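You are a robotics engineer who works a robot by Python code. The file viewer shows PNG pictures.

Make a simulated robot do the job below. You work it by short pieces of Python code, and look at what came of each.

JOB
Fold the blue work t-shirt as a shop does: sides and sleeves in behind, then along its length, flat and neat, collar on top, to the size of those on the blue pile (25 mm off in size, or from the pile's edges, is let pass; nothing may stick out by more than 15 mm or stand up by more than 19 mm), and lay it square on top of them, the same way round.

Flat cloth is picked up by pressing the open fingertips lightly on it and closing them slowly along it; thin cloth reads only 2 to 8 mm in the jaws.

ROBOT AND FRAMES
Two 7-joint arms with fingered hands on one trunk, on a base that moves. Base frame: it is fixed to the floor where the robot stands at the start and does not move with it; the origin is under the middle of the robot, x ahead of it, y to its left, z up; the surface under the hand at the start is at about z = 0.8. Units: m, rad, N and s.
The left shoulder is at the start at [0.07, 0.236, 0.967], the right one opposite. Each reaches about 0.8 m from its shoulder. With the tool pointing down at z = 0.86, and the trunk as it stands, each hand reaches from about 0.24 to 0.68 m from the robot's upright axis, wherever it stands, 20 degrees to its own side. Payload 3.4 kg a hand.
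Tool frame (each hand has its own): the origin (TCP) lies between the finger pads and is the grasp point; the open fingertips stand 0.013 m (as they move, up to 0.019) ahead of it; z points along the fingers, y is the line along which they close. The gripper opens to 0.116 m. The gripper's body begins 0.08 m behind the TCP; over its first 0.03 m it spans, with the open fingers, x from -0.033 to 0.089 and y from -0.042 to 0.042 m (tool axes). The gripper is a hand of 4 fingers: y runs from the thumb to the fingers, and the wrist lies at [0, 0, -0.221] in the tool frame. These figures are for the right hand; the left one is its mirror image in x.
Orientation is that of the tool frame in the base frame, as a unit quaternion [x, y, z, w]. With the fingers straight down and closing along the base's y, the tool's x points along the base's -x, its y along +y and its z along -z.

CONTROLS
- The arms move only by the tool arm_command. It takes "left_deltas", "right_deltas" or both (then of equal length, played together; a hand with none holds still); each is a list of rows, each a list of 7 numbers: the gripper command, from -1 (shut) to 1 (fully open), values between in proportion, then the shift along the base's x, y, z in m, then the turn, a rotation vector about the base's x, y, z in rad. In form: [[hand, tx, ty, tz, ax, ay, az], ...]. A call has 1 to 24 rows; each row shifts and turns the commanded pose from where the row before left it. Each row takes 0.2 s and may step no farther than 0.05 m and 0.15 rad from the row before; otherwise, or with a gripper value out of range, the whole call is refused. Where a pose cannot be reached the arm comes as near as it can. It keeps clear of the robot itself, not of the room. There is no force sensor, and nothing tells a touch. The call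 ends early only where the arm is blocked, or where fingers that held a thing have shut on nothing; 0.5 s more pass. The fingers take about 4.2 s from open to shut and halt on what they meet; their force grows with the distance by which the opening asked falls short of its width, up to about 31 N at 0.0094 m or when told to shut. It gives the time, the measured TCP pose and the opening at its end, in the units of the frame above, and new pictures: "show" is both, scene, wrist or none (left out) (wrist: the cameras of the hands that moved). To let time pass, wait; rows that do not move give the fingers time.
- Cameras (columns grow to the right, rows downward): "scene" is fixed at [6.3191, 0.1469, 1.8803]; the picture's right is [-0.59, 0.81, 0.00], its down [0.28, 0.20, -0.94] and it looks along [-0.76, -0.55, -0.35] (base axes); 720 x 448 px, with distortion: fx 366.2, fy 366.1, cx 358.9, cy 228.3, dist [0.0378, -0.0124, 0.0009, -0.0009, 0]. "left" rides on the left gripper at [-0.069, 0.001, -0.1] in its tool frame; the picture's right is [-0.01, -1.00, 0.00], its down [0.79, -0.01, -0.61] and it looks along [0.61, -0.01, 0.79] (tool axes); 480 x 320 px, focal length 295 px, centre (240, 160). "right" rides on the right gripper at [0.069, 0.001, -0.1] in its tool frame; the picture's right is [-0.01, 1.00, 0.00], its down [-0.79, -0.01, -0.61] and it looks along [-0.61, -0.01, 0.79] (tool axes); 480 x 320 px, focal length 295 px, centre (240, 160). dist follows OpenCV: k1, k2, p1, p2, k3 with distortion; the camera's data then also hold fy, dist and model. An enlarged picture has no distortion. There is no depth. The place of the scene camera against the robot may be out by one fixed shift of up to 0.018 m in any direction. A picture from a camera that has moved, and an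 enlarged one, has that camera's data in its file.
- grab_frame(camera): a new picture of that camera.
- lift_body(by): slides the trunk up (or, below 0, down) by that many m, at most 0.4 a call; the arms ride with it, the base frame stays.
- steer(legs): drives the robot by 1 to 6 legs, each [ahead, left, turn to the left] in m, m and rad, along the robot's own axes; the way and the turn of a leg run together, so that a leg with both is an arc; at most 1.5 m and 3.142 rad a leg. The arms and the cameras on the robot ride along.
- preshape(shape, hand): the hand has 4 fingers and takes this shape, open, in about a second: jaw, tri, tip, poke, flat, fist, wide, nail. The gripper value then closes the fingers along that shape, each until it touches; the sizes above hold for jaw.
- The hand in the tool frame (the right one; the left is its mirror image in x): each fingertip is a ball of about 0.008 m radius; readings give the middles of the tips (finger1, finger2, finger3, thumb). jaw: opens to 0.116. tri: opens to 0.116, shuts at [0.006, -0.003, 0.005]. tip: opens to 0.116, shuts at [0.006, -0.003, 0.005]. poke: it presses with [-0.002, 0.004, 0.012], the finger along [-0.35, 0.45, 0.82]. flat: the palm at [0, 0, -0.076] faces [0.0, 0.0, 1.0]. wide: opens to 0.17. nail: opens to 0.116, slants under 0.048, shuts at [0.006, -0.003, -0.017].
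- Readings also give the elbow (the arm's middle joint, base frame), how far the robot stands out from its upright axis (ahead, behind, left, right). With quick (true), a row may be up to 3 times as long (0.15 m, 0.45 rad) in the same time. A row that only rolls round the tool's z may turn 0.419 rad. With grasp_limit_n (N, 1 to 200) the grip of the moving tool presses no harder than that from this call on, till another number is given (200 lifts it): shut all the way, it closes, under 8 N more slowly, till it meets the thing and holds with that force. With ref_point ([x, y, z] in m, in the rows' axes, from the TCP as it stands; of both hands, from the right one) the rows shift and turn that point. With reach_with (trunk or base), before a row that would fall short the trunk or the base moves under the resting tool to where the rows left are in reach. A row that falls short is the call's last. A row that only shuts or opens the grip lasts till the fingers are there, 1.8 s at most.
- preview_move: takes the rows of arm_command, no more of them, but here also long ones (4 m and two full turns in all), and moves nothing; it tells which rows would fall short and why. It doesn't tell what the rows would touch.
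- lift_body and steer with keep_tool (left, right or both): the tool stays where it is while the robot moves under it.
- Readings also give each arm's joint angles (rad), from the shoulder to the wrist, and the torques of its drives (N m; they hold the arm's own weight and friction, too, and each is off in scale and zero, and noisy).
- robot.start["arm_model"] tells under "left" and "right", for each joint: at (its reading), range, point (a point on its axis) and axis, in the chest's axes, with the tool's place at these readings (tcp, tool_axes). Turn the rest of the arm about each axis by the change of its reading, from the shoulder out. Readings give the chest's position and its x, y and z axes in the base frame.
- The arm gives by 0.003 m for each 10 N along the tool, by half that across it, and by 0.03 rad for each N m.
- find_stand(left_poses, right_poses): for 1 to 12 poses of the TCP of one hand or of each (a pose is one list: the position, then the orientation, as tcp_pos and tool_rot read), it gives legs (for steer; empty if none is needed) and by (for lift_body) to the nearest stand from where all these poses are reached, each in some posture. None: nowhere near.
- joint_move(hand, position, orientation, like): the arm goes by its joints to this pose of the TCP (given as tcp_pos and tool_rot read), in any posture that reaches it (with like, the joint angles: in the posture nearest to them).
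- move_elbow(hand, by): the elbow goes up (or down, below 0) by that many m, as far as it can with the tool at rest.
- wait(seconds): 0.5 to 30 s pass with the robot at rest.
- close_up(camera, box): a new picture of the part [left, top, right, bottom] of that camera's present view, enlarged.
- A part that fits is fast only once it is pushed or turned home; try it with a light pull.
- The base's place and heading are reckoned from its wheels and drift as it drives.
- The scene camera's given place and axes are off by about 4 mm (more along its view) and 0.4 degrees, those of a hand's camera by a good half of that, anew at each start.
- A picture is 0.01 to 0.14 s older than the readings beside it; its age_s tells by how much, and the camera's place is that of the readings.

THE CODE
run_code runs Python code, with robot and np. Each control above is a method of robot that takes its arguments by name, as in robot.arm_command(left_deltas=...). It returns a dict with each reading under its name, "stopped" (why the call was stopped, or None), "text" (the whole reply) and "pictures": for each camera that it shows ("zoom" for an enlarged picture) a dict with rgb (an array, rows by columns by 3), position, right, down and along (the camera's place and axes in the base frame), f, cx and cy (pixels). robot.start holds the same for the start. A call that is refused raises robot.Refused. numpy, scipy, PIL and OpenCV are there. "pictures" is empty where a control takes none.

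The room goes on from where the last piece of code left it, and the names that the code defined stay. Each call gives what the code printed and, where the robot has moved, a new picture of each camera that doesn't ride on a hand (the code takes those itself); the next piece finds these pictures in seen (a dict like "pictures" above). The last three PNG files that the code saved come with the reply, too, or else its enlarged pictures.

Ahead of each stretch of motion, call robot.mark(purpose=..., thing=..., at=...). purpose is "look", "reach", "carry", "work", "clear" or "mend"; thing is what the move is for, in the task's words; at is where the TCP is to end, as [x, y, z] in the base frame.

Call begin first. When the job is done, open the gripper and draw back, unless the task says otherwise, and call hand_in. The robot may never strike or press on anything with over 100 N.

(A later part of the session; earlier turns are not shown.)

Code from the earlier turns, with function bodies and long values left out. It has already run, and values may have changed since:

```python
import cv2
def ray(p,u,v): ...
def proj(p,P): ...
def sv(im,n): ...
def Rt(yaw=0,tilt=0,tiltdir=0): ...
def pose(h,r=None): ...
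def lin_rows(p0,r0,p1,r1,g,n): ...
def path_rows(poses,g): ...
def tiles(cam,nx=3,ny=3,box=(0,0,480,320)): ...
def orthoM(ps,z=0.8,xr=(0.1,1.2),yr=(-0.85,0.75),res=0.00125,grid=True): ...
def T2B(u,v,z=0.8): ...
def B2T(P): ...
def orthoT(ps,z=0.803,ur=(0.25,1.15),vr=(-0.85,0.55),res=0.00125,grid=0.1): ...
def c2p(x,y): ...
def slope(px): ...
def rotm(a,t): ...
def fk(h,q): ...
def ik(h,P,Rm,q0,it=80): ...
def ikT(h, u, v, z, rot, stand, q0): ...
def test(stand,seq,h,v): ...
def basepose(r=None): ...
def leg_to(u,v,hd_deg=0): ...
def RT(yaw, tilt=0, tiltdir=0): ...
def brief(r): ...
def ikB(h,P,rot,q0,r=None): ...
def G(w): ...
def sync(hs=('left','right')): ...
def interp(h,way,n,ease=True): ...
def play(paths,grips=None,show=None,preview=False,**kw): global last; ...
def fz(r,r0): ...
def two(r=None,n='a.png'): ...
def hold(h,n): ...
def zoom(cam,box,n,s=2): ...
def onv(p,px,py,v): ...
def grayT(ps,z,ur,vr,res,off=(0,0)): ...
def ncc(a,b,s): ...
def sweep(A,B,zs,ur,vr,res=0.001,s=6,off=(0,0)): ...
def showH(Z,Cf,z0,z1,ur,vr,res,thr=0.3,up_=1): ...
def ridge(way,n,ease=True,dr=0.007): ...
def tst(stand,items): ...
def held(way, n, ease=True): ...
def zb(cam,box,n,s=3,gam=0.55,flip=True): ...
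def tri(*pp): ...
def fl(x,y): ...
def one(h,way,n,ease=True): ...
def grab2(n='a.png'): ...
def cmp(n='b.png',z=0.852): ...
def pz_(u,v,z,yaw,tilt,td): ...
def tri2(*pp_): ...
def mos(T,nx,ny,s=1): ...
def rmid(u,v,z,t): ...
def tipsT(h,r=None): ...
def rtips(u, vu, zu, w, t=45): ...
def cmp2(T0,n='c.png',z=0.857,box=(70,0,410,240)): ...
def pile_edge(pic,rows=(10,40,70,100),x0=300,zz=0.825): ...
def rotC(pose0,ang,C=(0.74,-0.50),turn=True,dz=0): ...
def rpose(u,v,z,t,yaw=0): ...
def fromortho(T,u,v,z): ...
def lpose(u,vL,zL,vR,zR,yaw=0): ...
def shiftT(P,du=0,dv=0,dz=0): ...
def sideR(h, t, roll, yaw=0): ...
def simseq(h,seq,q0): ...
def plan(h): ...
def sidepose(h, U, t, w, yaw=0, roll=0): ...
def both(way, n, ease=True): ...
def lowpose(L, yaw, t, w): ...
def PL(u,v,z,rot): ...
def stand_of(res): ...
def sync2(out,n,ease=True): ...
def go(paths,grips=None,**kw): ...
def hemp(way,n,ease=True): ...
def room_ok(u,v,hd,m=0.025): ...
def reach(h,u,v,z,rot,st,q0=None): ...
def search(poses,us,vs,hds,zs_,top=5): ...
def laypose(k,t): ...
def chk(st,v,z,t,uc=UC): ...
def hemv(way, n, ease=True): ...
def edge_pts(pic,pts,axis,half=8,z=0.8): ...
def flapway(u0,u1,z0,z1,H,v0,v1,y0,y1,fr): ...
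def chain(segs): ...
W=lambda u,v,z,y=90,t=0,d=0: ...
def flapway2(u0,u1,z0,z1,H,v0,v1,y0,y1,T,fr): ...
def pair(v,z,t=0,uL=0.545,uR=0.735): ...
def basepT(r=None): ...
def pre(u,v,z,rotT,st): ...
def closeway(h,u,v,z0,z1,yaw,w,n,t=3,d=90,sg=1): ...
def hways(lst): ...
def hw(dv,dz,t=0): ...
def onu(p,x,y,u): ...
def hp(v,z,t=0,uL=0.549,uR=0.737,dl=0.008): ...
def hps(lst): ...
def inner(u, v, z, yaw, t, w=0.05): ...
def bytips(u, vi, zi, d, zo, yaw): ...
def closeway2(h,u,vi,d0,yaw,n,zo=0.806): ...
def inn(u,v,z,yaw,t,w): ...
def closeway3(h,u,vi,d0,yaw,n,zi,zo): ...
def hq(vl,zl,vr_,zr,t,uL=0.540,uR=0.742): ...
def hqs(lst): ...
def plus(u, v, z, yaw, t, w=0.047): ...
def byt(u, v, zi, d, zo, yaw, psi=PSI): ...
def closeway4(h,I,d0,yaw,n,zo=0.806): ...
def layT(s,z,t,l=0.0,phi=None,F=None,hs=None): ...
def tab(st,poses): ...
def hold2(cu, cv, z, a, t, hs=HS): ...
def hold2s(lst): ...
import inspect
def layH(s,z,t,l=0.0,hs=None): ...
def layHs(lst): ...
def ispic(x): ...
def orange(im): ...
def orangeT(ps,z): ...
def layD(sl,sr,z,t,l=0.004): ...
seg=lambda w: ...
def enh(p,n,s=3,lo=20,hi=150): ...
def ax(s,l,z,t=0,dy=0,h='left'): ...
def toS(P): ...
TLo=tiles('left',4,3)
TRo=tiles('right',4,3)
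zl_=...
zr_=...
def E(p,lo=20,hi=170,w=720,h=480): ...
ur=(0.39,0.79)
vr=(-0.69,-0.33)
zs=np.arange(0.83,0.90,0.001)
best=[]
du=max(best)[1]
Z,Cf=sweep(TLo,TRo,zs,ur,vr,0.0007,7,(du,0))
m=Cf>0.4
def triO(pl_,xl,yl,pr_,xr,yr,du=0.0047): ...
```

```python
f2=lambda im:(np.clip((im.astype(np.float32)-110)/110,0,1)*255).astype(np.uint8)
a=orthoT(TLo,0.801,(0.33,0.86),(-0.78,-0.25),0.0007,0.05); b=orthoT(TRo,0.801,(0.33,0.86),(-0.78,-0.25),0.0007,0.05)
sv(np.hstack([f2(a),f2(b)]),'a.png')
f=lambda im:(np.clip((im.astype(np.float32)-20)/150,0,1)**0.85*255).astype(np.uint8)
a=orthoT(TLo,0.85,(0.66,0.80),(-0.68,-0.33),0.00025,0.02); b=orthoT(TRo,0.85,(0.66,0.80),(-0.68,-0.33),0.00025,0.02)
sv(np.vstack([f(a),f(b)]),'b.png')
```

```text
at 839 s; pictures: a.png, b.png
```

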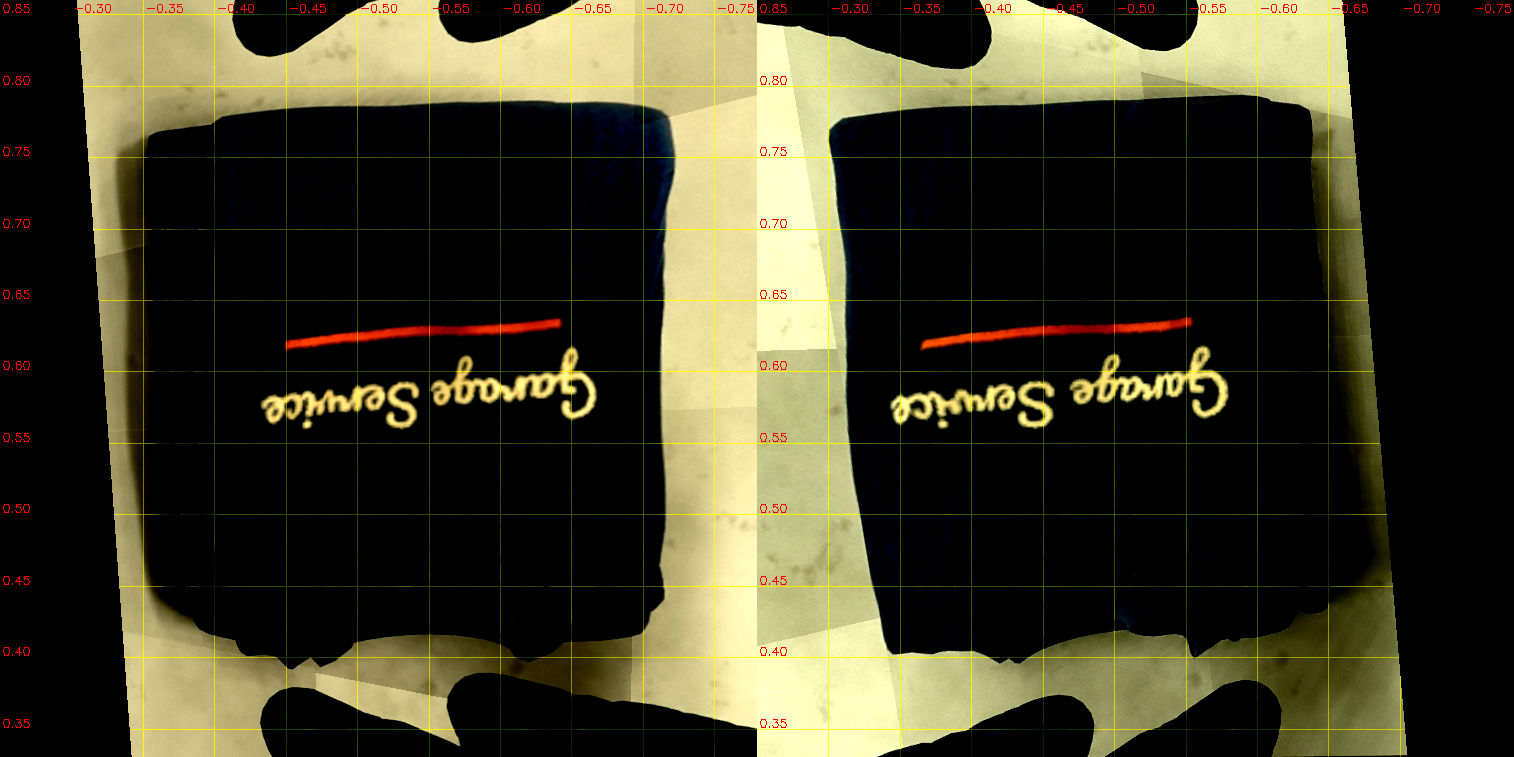

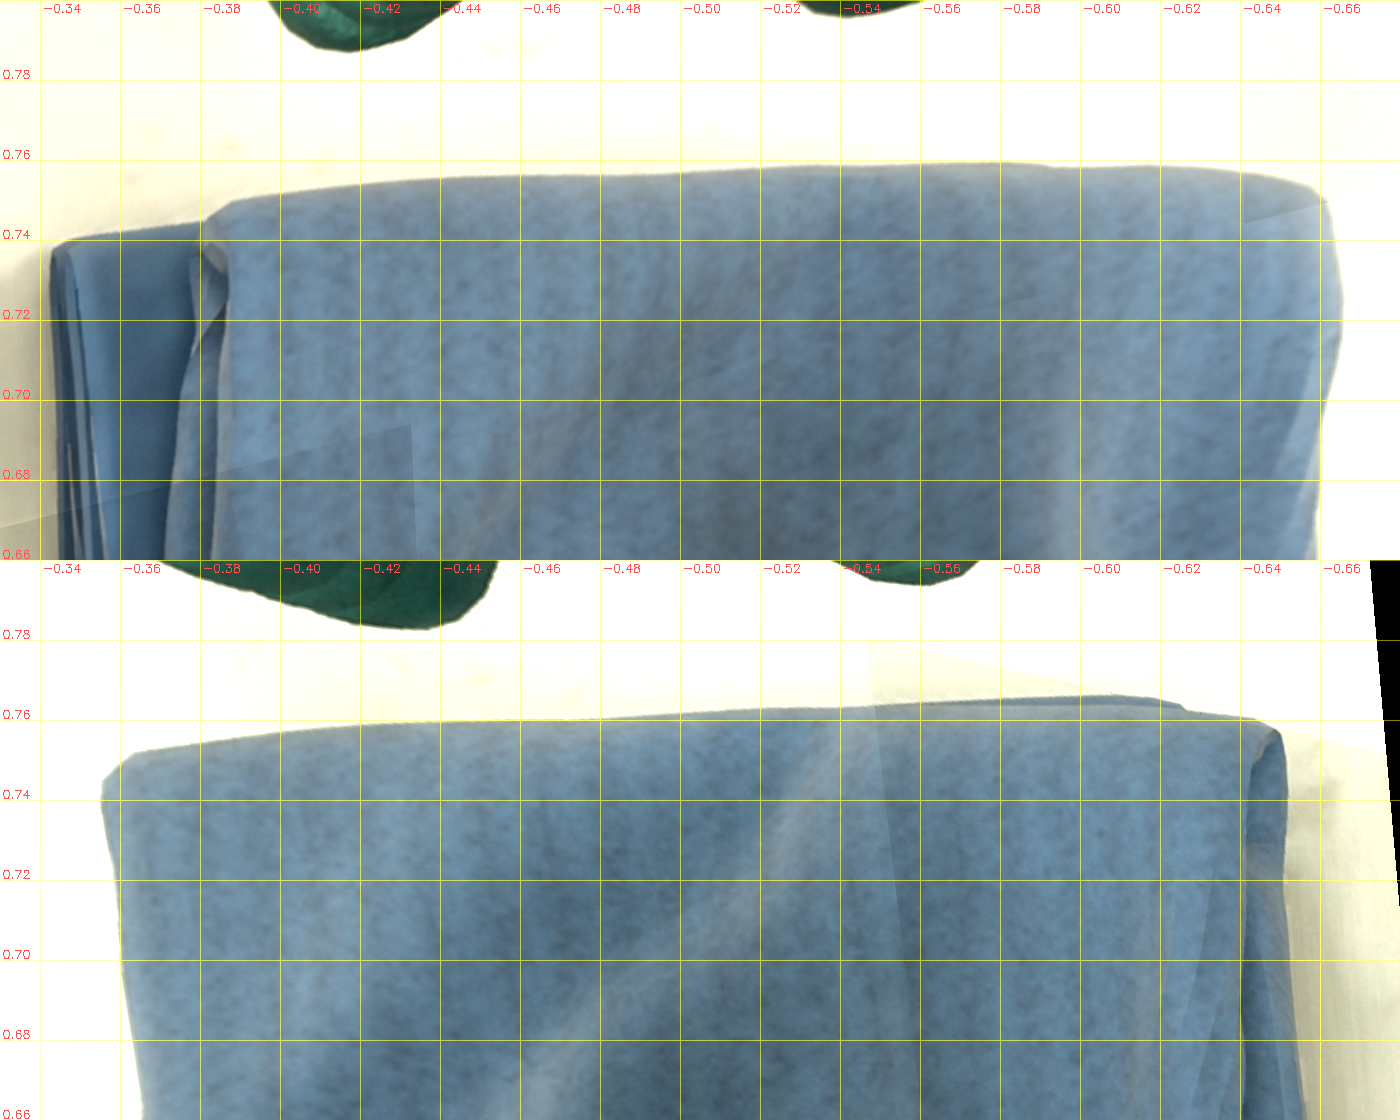

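```python
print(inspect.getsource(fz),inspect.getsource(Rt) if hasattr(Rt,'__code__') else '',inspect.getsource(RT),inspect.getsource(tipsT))
b=basepT()
for cz in (1.223,1.17,1.12,1.07):
    st=(b[0],b[1],b[2],cz)
    tab(st,[[('left',0.71,-0.40,0.86,Rt(94.6,t,d)),('right',0.725,-0.58,0.86,Rt(94.6,t,4.6))] for t,d in ((20,4.6),(25,4.6),(30,4.6),(35,4.6),(25,-15))])
```

```text
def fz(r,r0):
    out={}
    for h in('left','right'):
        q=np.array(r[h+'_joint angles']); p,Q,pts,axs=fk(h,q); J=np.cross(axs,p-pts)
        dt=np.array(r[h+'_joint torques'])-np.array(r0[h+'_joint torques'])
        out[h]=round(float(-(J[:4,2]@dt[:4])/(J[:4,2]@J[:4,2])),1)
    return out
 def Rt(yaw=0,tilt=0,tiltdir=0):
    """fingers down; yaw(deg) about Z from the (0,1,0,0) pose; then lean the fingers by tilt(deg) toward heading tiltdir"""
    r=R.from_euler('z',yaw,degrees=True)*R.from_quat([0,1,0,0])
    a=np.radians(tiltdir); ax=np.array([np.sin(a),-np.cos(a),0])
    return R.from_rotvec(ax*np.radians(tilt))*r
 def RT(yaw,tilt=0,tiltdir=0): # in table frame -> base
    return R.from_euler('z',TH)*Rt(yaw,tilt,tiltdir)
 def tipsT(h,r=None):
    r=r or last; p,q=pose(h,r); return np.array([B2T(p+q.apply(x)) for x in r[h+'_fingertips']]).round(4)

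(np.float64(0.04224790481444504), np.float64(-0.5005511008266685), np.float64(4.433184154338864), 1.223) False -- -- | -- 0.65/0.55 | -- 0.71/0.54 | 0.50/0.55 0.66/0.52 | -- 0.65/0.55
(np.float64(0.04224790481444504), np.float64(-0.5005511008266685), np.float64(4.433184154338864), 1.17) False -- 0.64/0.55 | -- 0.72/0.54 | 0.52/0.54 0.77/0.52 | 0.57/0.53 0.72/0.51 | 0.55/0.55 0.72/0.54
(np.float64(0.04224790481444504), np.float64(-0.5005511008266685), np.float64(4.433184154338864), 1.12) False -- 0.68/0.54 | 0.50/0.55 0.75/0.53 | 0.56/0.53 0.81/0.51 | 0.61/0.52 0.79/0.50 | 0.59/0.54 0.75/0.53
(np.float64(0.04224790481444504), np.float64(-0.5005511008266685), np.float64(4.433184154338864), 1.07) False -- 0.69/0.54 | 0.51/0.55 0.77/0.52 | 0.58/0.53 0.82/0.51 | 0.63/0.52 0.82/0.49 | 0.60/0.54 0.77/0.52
at 839 s; pictures: none, as the robot has not moved
```

```python
robot.mark(purpose='reach',thing='far end of the folded blue t-shirt (to square it on the pile)',at=list(map(float,T2B(0.718,-0.595,0.868))))
last=robot.lift_body(by=-0.07); sync(); brief(last)
ways={'left':[W(0.66,-0.39,0.98,94.6,24,4.6),W(0.703,-0.415,0.915,94.6,31,4.6),W(0.706,-0.415,0.895,94.6,31,4.6)],
      'right':[W(0.67,-0.62,0.98,94.6,24,4.6),W(0.715,-0.595,0.915,94.6,31,4.6),W(0.718,-0.595,0.895,94.6,31,4.6)]}
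p=sync2(ways,18)
go(p,{'left':G(0.004),'right':G(0.004)})
r0=last; print(tipsT('left'),tipsT('right'),last['left_fingertips'],last['right_fingertips'])
pp=grab2()
TLp=tiles('left'); TRp=tiles('right')
```

```text
t 840.0 stopped None base [0.1115, -0.4898, 0.217] chest [0.1173, -0.4862, 1.1555]
left T [ 0.5587 -0.3318  1.0316] w 0.1159 zaxis [ 0.079  0.006 -0.997] xaxis [ 0.079 -0.997  0.   ] q [1.738, 0.553, -1.497, 1.515, -1.504, 1.693, 0.965] tq [11.61, -0.74, 6.7, -1.25, -0.03, -0.12, -0.06]
right T [ 0.5727 -0.6762  1.0306] w 0.1156 zaxis [ 0.085  0.009 -0.996] xaxis [ 0.082 -0.997 -0.002] q [1.843, 0.852, -1.628, 1.672, -1.442, 1.639, 0.822] tq [12.54, -1.73, 7.04, 0.72, -0.19, -0.08, -0.13]
every row is in reach
t 844.2 stopped None base [0.1115, -0.4898, 0.217] chest [0.118, -0.4862, 1.1555]
left T [ 0.7066 -0.4153  0.8938] w 0.0047 zaxis [ 0.514  0.042 -0.857] xaxis [ 0.081 -0.997 -0.   ] q [1.499, 0.155, -1.698, 1.072, -2.046, 1.112, 1.068] tq [13.79, 0.63, 5.41, -0.62, -0.37, -0.26, -0.02]
right T [ 0.7185 -0.5951  0.8941] w 0.0058 zaxis [ 0.518  0.043 -0.854] xaxis [ 0.08  -0.997 -0.002] q [1.543, 0.529, -1.751, 1.349, -2.012, 1.03, 0.991] tq [15.54, -1.06, 7.26, 1.35, -0.34, -0.34, -0.16]
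[[ 0.6946 -0.3979  0.8821]
 [ 0.7004 -0.4345  0.8837]
 [ 0.7217 -0.4335  0.8953]
 [ 0.716  -0.3961  0.8947]] [[ 0.7137 -0.6144  0.8848]
 [ 0.7093 -0.5762  0.883 ]
 [ 0.7285 -0.5745  0.8948]
 [ 0.7331 -0.6117  0.8967]] [[-0.0183, 0.0151, 0.0046], [0.0187, 0.0118, 0.0047], [0.0194, -0.0124, 0.0057], [-0.0184, -0.0098, 0.0049]] [[0.0189, 0.0102, 0.0046], [-0.0195, 0.0123, 0.0055], [-0.0197, -0.0103, 0.0055], [0.0177, -0.0127, 0.0046]]
at 844 s; pictures: scene, a.png
```

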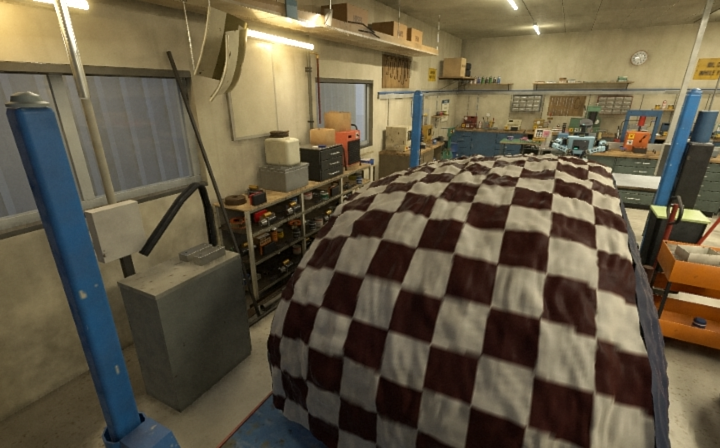

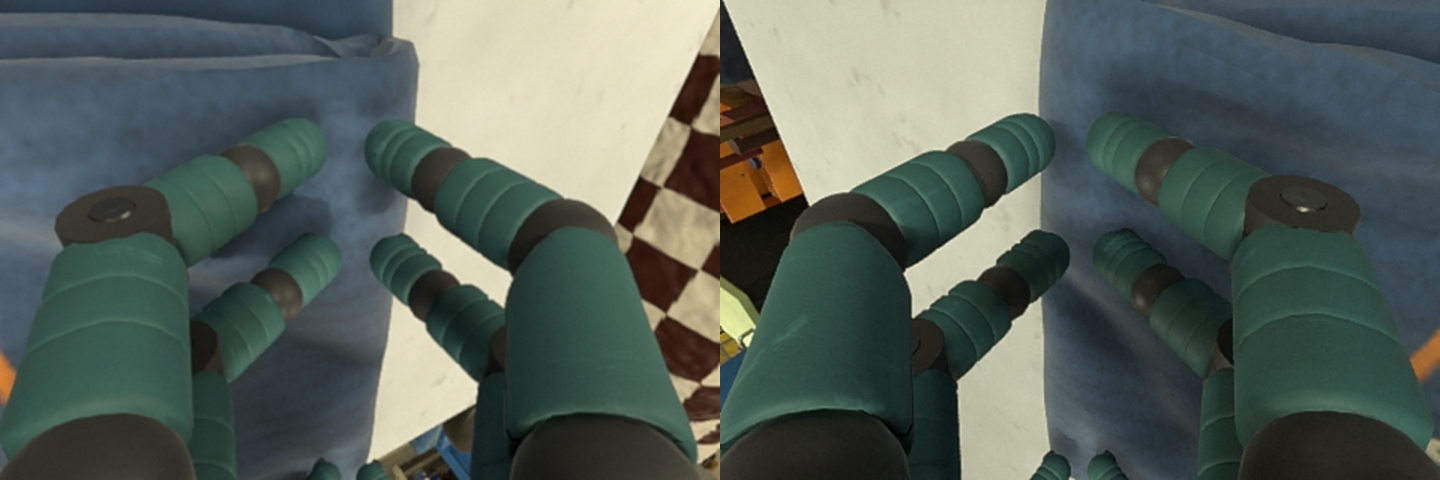

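```python
robot.mark(purpose='work',thing='far end of the folded blue t-shirt (slide it square on the pile)',at=list(map(float,T2B(0.734,-0.572,0.868))))
ways={'left':[W(0.706,-0.415,0.869,94.6,31,4.6)],'right':[W(0.718,-0.595,0.869,94.6,31,4.6)]}
p=sync2(ways,4); play(p)
print(tipsT('left'),tipsT('right'),last['left_fingertips'],last['right_fingertips'],fz(last,r0))
pp=grab2()
```

```text
t 845.8 stopped None base [0.1115, -0.4898, 0.217] chest [0.1177, -0.4863, 1.1515]
left T [ 0.7065 -0.4159  0.8684] w 0.0022 zaxis [ 0.515  0.041 -0.856] xaxis [ 0.081 -0.997  0.001] q [1.463, 0.14, -1.714, 1.042, -2.066, 1.073, 1.077] tq [12.99, -0.28, 5.39, -1.03, -0.16, -0.18, -0.1]
right T [ 0.7182 -0.5948  0.8681] w 0.0036 zaxis [ 0.518  0.043 -0.854] xaxis [ 0.08  -0.997 -0.002] q [1.531, 0.511, -1.805, 1.323, -2.018, 0.972, 1.018] tq [14.94, -0.24, 6.72, 1.32, -0.35, -0.2, -0.16]
[[ 0.7003 -0.3972  0.8601]
 [ 0.7019 -0.435   0.8586]
 [ 0.7196 -0.4335  0.8688]
 [ 0.7159 -0.3967  0.8692]] [[ 0.7134 -0.6142  0.8588]
 [ 0.7102 -0.5761  0.8584]
 [ 0.7282 -0.5743  0.8688]
 [ 0.7307 -0.6115  0.8684]] [[-0.0191, 0.0083, 0.0047], [0.0187, 0.0103, 0.0053], [0.0186, -0.0101, 0.0057], [-0.0184, -0.0098, 0.0049]] [[0.0189, 0.0102, 0.0046], [-0.0193, 0.0106, 0.005], [-0.0197, -0.0103, 0.0055], [0.0176, -0.0097, 0.0055]] {'left': 1.0, 'right': 1.1}
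at 846 s; pictures: scene, a.png
```

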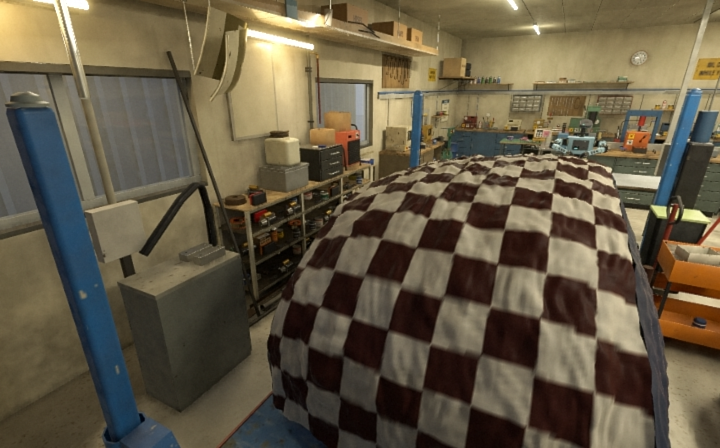

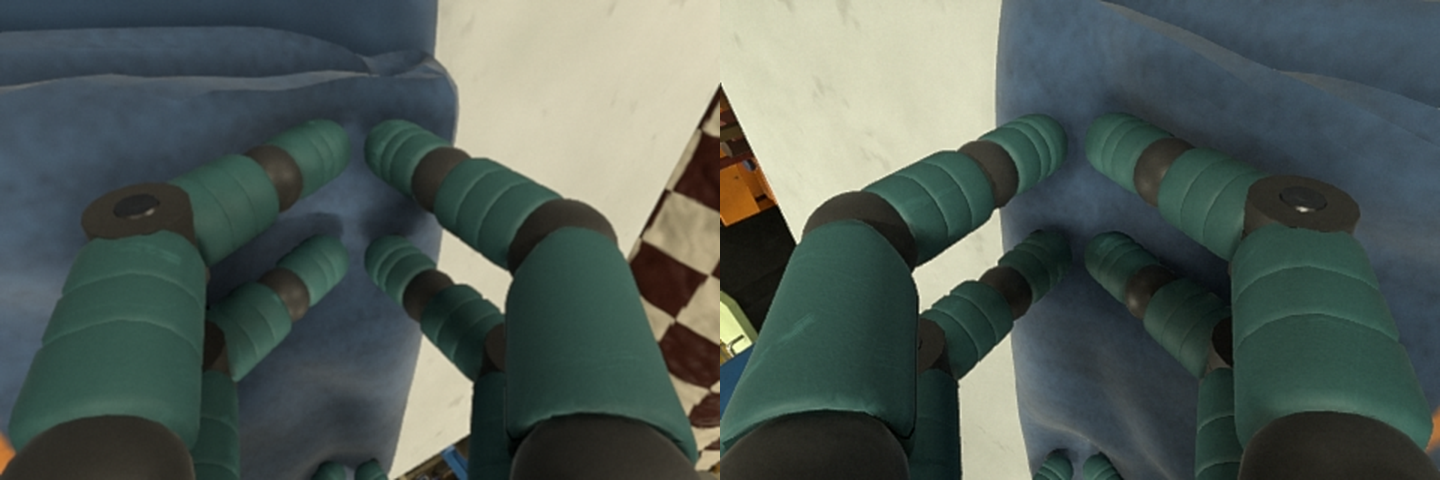

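```python
TLq=tiles('left'); TRq=tiles('right')
ways={'left':[W(0.7065,-0.4135,0.8665,94.6,31,4.6),W(0.714,-0.391,0.8665,94.6,31,4.6)],'right':[W(0.719,-0.5935,0.8665,94.6,31,4.6),W(0.734,-0.571,0.8665,94.6,31,4.6)]}
p=sync2(ways,7); go(p)
print(tipsT('left'),tipsT('right'),fz(last,r0))
pp=grab2()
TLr=tiles('left'); TRr=tiles('right')
ur=(0.62,0.80)
a=np.hstack([orthoT(TLq,0.85,ur,(-0.47,-0.31),0.0004,0.02),orthoT(TLr,0.85,ur,(-0.47,-0.31),0.0004,0.02)])
b=np.hstack([orthoT(TRq,0.85,ur,(-0.68,-0.52),0.0004,0.02),orthoT(TRr,0.85,ur,(-0.68,-0.52),0.0004,0.02)])
sv(f(np.hstack([a,b])),'b.png')
```

```text
every row is in reach
t 848.0 stopped None base [0.1115, -0.4898, 0.217] chest [0.1171, -0.4866, 1.1515]
left T [ 0.7141 -0.392   0.8662] w 0.0025 zaxis [ 0.514  0.039 -0.857] xaxis [ 0.08  -0.997  0.002] q [1.456, 0.185, -1.709, 1.031, -2.053, 1.047, 1.025] tq [12.42, 1.58, 4.18, -1.52, -0.45, 0.12, -0.05]
right T [ 0.7336 -0.571   0.866 ] w 0.004 zaxis [ 0.518  0.043 -0.854] xaxis [ 0.08  -0.997 -0.002] q [1.51, 0.394, -1.787, 1.171, -1.99, 0.969, 0.974] tq [15.54, -0.94, 6.16, 2.04, -0.24, -0.39, -0.07]
[[ 0.7065 -0.374   0.8565]
 [ 0.7095 -0.4111  0.8564]
 [ 0.7271 -0.4096  0.8666]
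 [ 0.7235 -0.3728  0.867 ]] [[ 0.7283 -0.5896  0.8576]
 [ 0.7256 -0.5523  0.8563]
 [ 0.7436 -0.5505  0.8667]
 [ 0.7461 -0.5877  0.8663]] {'left': 2.6, 'right': 0.8}
at 849 s; pictures: scene, a.png, b.png
```

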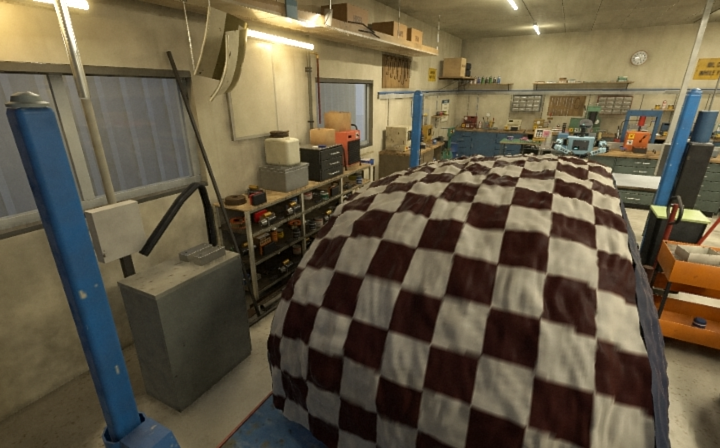

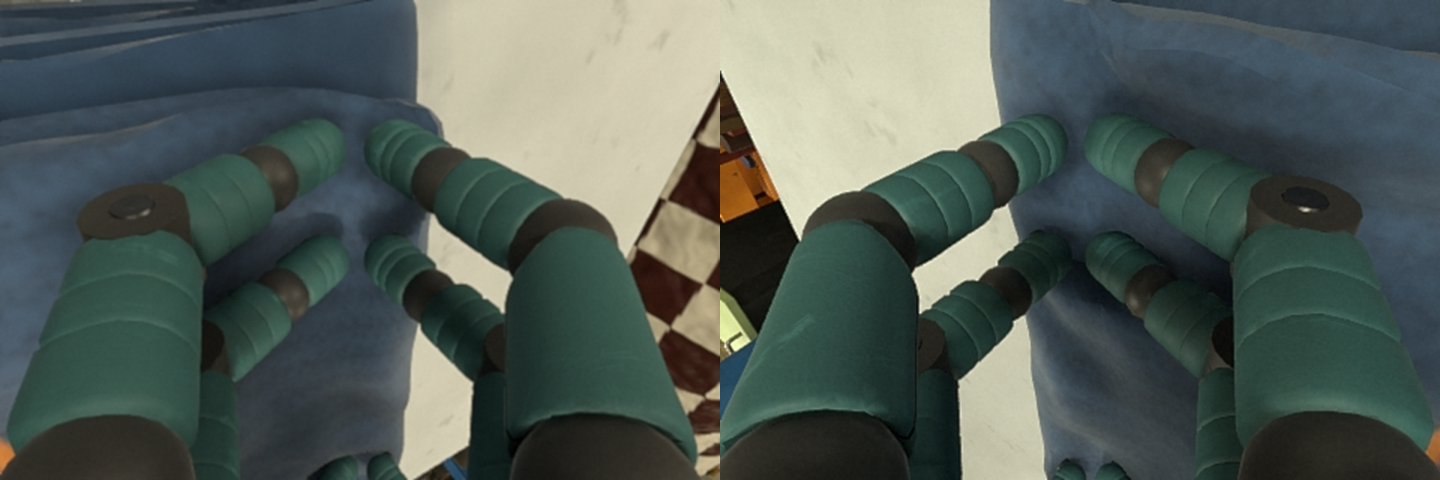

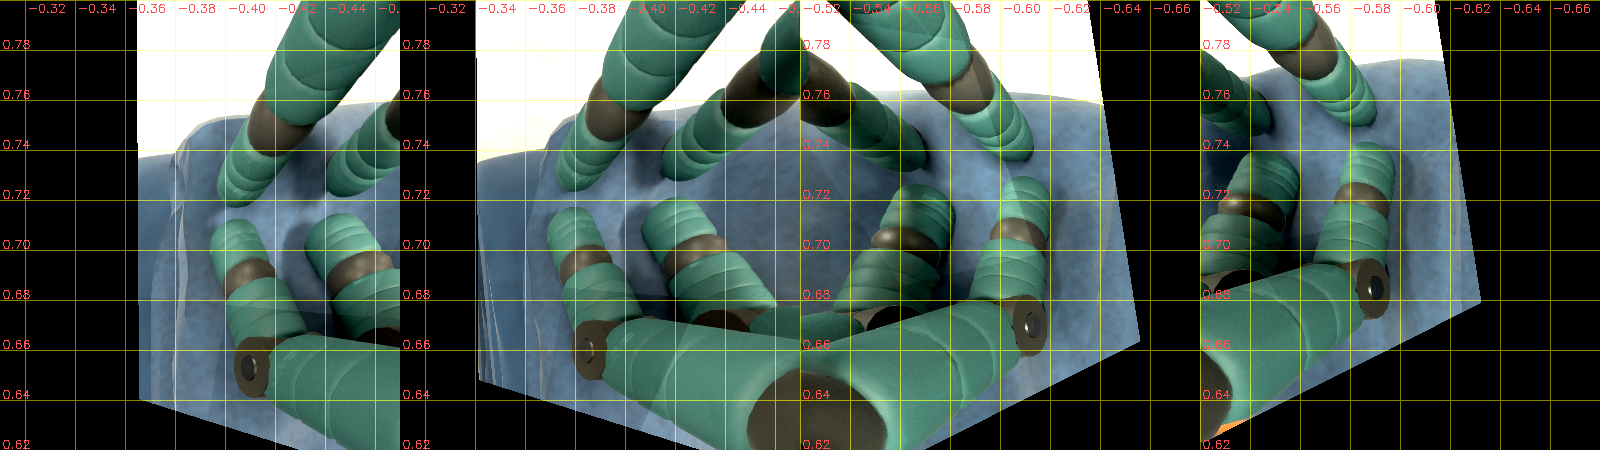

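```python
ways={'left':[W(0.715,-0.383,0.866,94.6,31,4.6)],'right':[W(0.735,-0.563,0.866,94.6,31,4.6)]}
w2={'left':[W(0.713,-0.383,0.91,94.6,30,4.6),W(0.66,-0.355,1.02,94.6,20,4.6),W(0.565,-0.335,1.09,94.6,6,4.6)],
    'right':[W(0.733,-0.563,0.91,94.6,30,4.6),W(0.675,-0.62,1.02,94.6,20,4.6),W(0.58,-0.665,1.09,94.6,6,4.6)]}
p=chain([(ways,3,True),(w2,19,True)])
g=[G(0.004)]*6+[1.0]*16
go(p,{'left':g,'right':g})
pp=grab2()
TLs=tiles('left',4,3); TRs=tiles('right',4,3)
a=orthoT(TLs,0.855,(0.35,0.85),(-0.72,-0.28),0.0006,0.05); b=orthoT(TRs,0.855,(0.35,0.85),(-0.72,-0.28),0.0006,0.05)
sv(f(np.hstack([a,b])),'b.png')
```

```text
every row is in reach
t 854.0 stopped None base [0.1115, -0.4898, 0.217] chest [0.1174, -0.4862, 1.1553]
left T [ 0.5661 -0.3356  1.0888] w 0.1159 zaxis [ 0.108  0.011 -0.994] xaxis [ 0.08  -0.997 -0.002] q [1.824, 0.496, -1.443, 1.415, -1.477, 1.784, 0.935] tq [12.67, -0.52, 6.4, -1.69, 0.08, 0.04, -0.09]
right T [ 0.5807 -0.665   1.0889] w 0.1148 zaxis [ 0.11   0.011 -0.994] xaxis [ 0.082 -0.997 -0.002] q [1.895, 0.773, -1.531, 1.566, -1.419, 1.754, 0.81] tq [13.87, -1.52, 7.01, 0.44, 0.02, 0.09, -0.16]
at 854 s; pictures: scene, a.png, b.png
```

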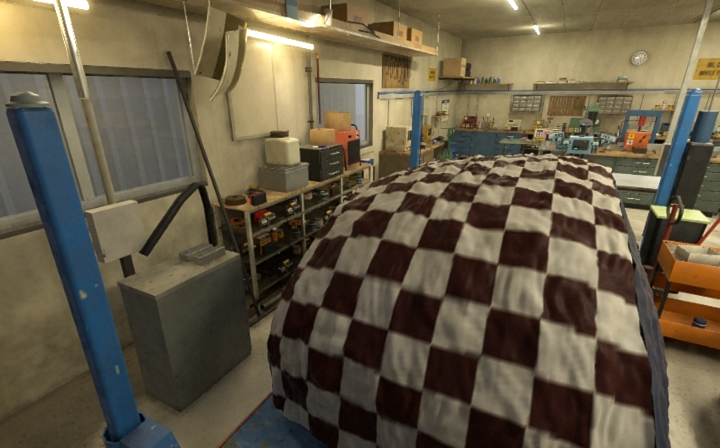

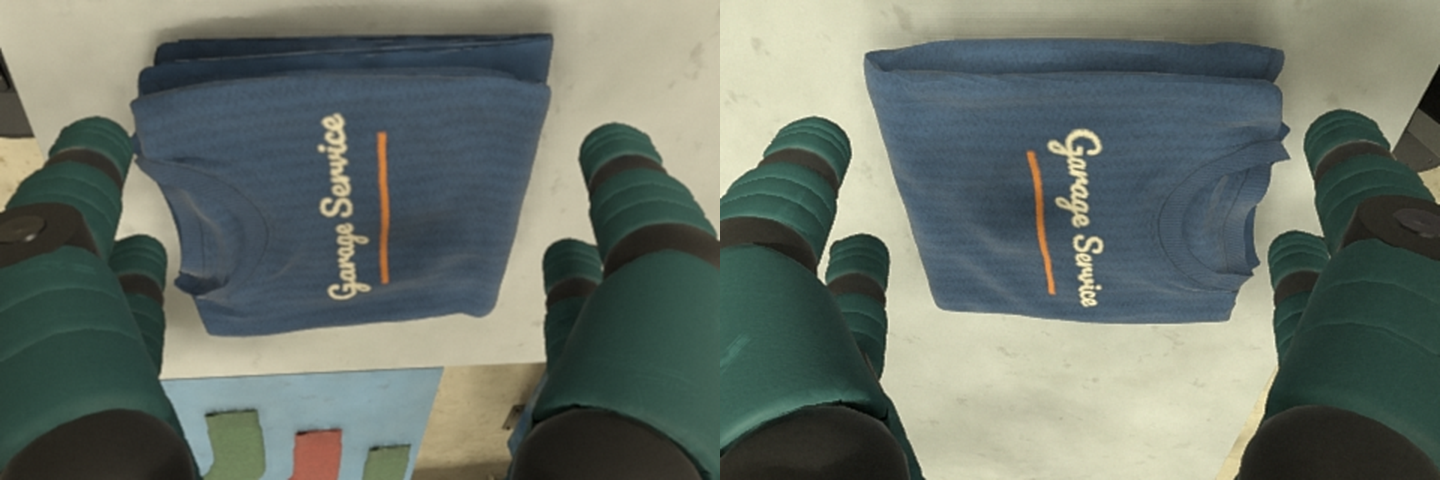

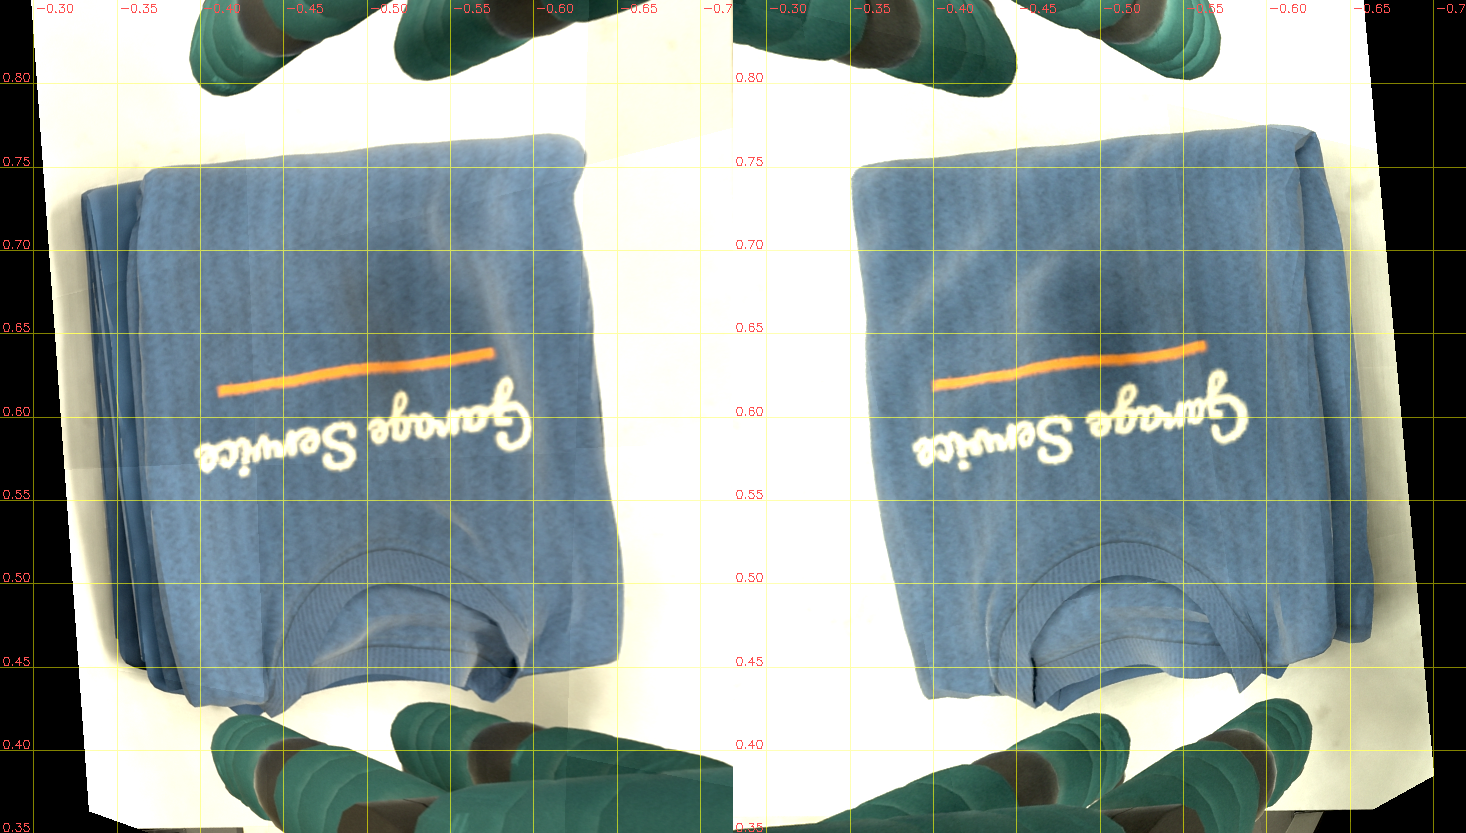

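```python
from scipy import ndimage as ndi
def sgm(C,p1=0.04,p2=0.6):
    D=(1-C).astype(np.float32); S=np.zeros_like(D)
    for axis,rev in ((1,0),(1,1),(2,0),(2,1)):
        X=np.moveaxis(D,axis,0); X=X[::-1] if rev else X; L=np.empty_like(X); L[0]=X[0]
        for i in range(1,len(X)):
            P=L[i-1]; m=P.min(0,keepdims=True); up_=np.vstack([P[1:],P[-1:]+9]); dn=np.vstack([P[:1]+9,P[:-1]])
            L[i]=X[i]+np.minimum(np.minimum(P,np.minimum(up_,dn)+p1),m+p2)-m
        L=L[::-1] if rev else L; S+=np.moveaxis(L,0,axis)
    return S
def hmap(A,B,ur=(0.39,0.80),vr=(-0.68,-0.32),res=0.001,zs=np.arange(0.83,0.895,0.001),du=0.0047,dv=0.009,s=2.5):
    C=np.array([ncc(grayT(A,z,ur,vr,res,(-du/2,dv/2)),grayT(B,z,ur,vr,res,(du/2,-dv/2)),s) for z in zs])
    S=sgm(C,0.25,5.0); k=S.argmin(0); return zs[k],cv2.GaussianBlur(np.take_along_axis(C,k[None],0)[0],(0,0),2)
ur=(0.39,0.80); vr=(-0.68,-0.32)
Z0,C0_=hmap(TLo,TRo); Z1,C1_=hmap(TLs,TRs)
sv(np.hstack([showH(Z0,C0_,0.845,0.89,ur,vr,0.001,0.25,2),showH(Z1,C1_,0.845,0.89,ur,vr,0.001,0.25,2)]),'a.png')
```

```text
at 854 s; pictures: a.png
```

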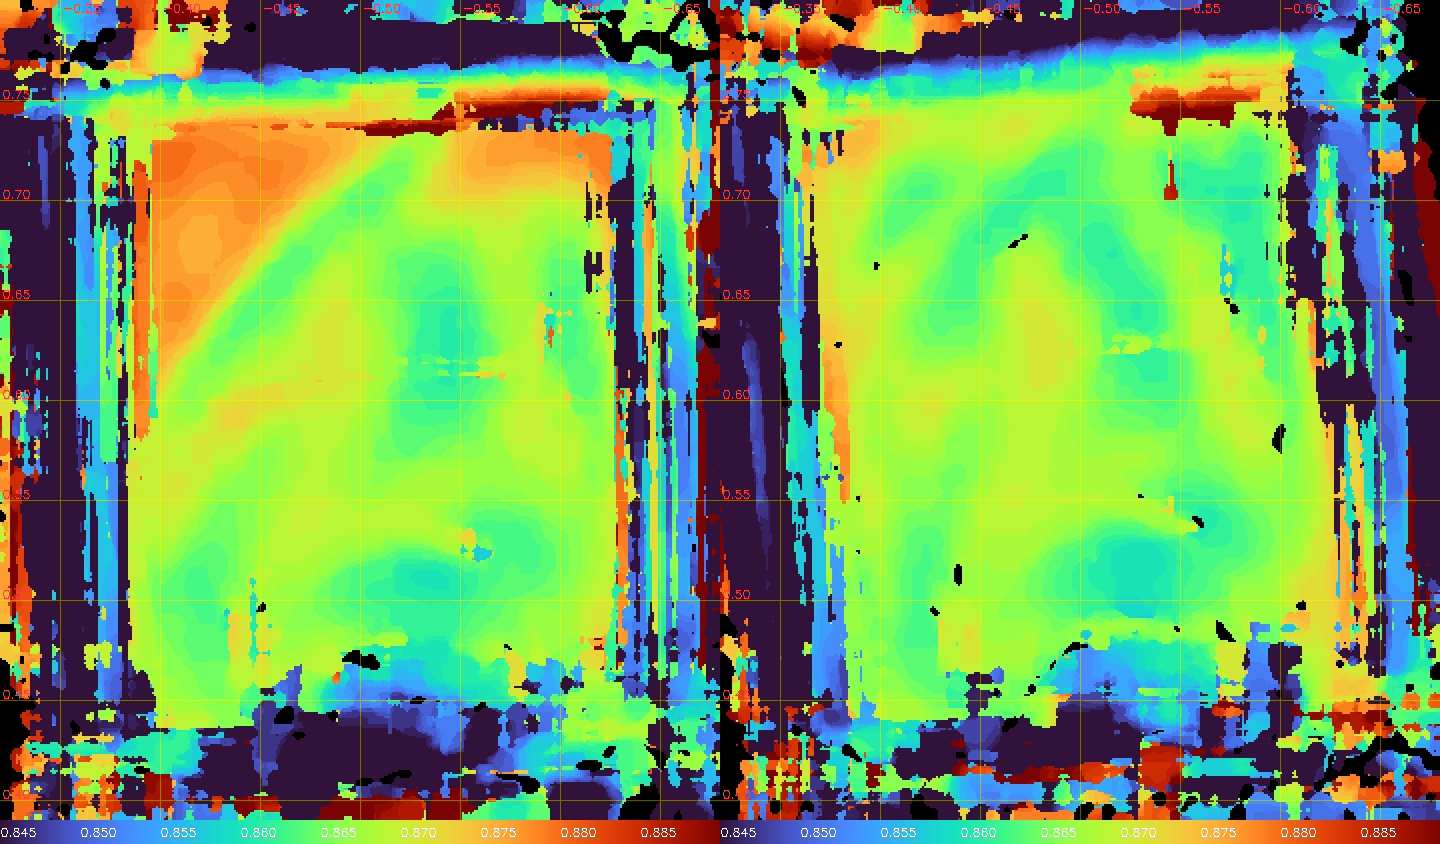

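```python
def corr(ps,h):
    o=T2B(0.00235,-0.0045,0)*(1 if h=='left' else -1)
    return [dict(p,position=np.array(p['position'])+o) for p in ps]
cL,cR=corr(TLs,'left'),corr(TRs,'right')
ur=(0.39,0.80)
ims=[orthoT(cL,0.85,ur,(-0.43,-0.31),0.0004,0.02),orthoT(cR,0.867,ur,(-0.43,-0.31),0.0004,0.02),orthoT(cL,0.867,ur,(-0.69,-0.57),0.0004,0.02),orthoT(cR,0.85,ur,(-0.69,-0.57),0.0004,0.02)]
sv(f(np.hstack(ims)),'a.png')
zr_=[robot.close_up(camera='right',box=b)['pictures']['zoom'] for b in ([240,15,390,115],[85,15,235,115])]
zl_=[robot.close_up(camera='left',box=b)['pictures']['zoom'] for b in ([75,15,225,115],[230,15,380,115])]
sv(np.vstack([np.hstack([E(zr_[1]),E(zr_[0])]),np.hstack([E(zl_[0]),E(zl_[1])])]),'b.png')
```

```text
at 854 s; pictures: a.png, b.png
```

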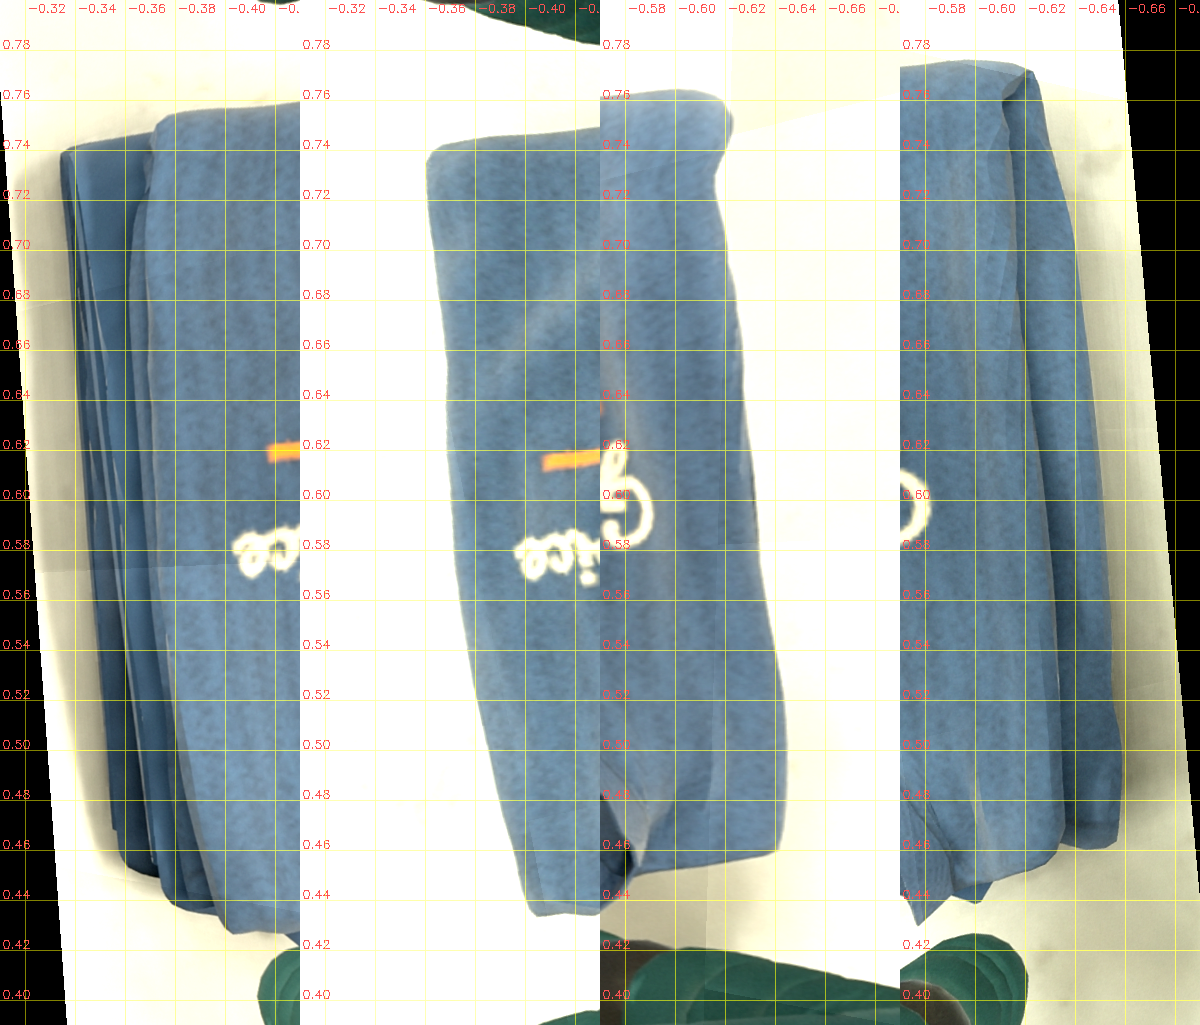

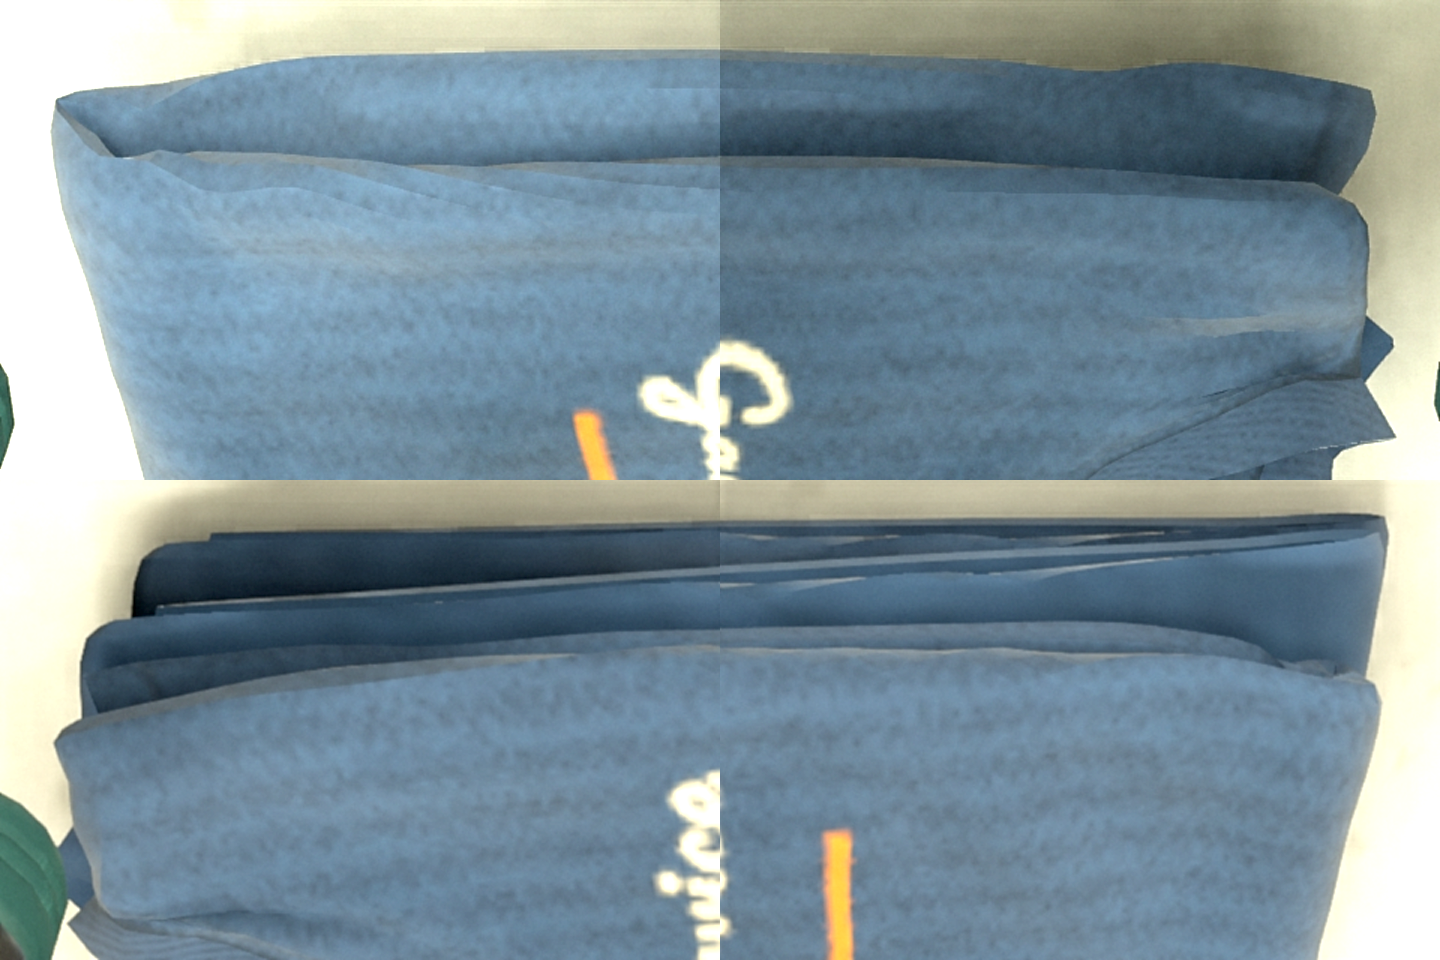

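```python
robot.mark(purpose='reach',thing='top half of the folded blue t-shirt (to smooth it outward)',at=list(map(float,T2B(0.552,-0.593,0.865))))
ways={'left':[W(0.54,-0.40,0.94,96.6,1,4.6),W(0.533,-0.4125,0.89,96.6,0,4.6)],'right':[W(0.557,-0.605,0.94,96.6,1,4.6),W(0.552,-0.593,0.89,96.6,0,4.6)]}
p=sync2(ways,8); go(p); r0=last
ways={'left':[W(0.533,-0.4125,0.8635,96.6,0,4.6)],'right':[W(0.552,-0.593,0.8645,96.6,0,4.6)]}
p=sync2(ways,3); play(p)
print(tipsT('left'),tipsT('right'),last['left_fingertips'],last['right_fingertips'],fz(last,r0))
pp=grab2()
```

```text
every row is in reach
t 856.1 stopped None base [0.1115, -0.4898, 0.217] chest [0.1177, -0.4862, 1.1535]
left T [ 0.5336 -0.4134  0.8887] w 0.1159 zaxis [ 0.     0.003 -1.   ] xaxis [ 0.114 -0.993 -0.003] q [1.52, 0.36, -1.632, 1.487, -1.616, 1.489, 1.166] tq [12.41, -0.6, 6.42, -0.46, -0.03, -0.08, 0.02]
right T [ 0.5526 -0.5929  0.8893] w 0.1148 zaxis [ 0.006 -0.    -1.   ] xaxis [ 0.111 -0.994  0.001] q [1.585, 0.63, -1.712, 1.637, -1.576, 1.433, 0.976] tq [13.7, -0.47, 7.21, 2.2, -0.11, -0.02, -0.08]
t 857.2 stopped None base [0.1115, -0.4898, 0.217] chest [0.1172, -0.4863, 1.1536]
left T [ 0.5334 -0.4131  0.8633] w 0.1159 zaxis [-0.001  0.001 -1.   ] xaxis [ 0.114 -0.993 -0.002] q [1.478, 0.353, -1.658, 1.47, -1.648, 1.443, 1.159] tq [10.6, 0.01, 5.64, -0.85, 0.06, 0.07, -0.02]
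right T [ 0.5521 -0.5929  0.8644] w 0.1148 zaxis [ 0.006  0.003 -1.   ] xaxis [ 0.114 -0.993 -0.002] q [1.541, 0.623, -1.733, 1.621, -1.611, 1.388, 0.974] tq [13.02, -1.32, 6.65, 1.96, 0.11, 0.03, -0.12]
[[ 0.4668 -0.4018  0.8582]
 [ 0.4685 -0.4403  0.8575]
 [ 0.601  -0.424   0.8578]
 [ 0.5969 -0.3865  0.8587]] [[ 0.489  -0.6196  0.8593]
 [ 0.4844 -0.5811  0.8604]
 [ 0.6159 -0.5662  0.8597]
 [ 0.6195 -0.6031  0.8608]] [[-0.0188, 0.0649, 0.0052], [0.0197, 0.0676, 0.0059], [0.0186, -0.0659, 0.0054], [-0.0191, -0.0661, 0.0045]] [[0.0194, 0.0657, 0.0047], [-0.0194, 0.0659, 0.0036], [-0.0192, -0.0664, 0.0051], [0.0178, -0.0658, 0.004]] {'left': 3.6, 'right': 1.6}
at 857 s; pictures: scene, a.png
```

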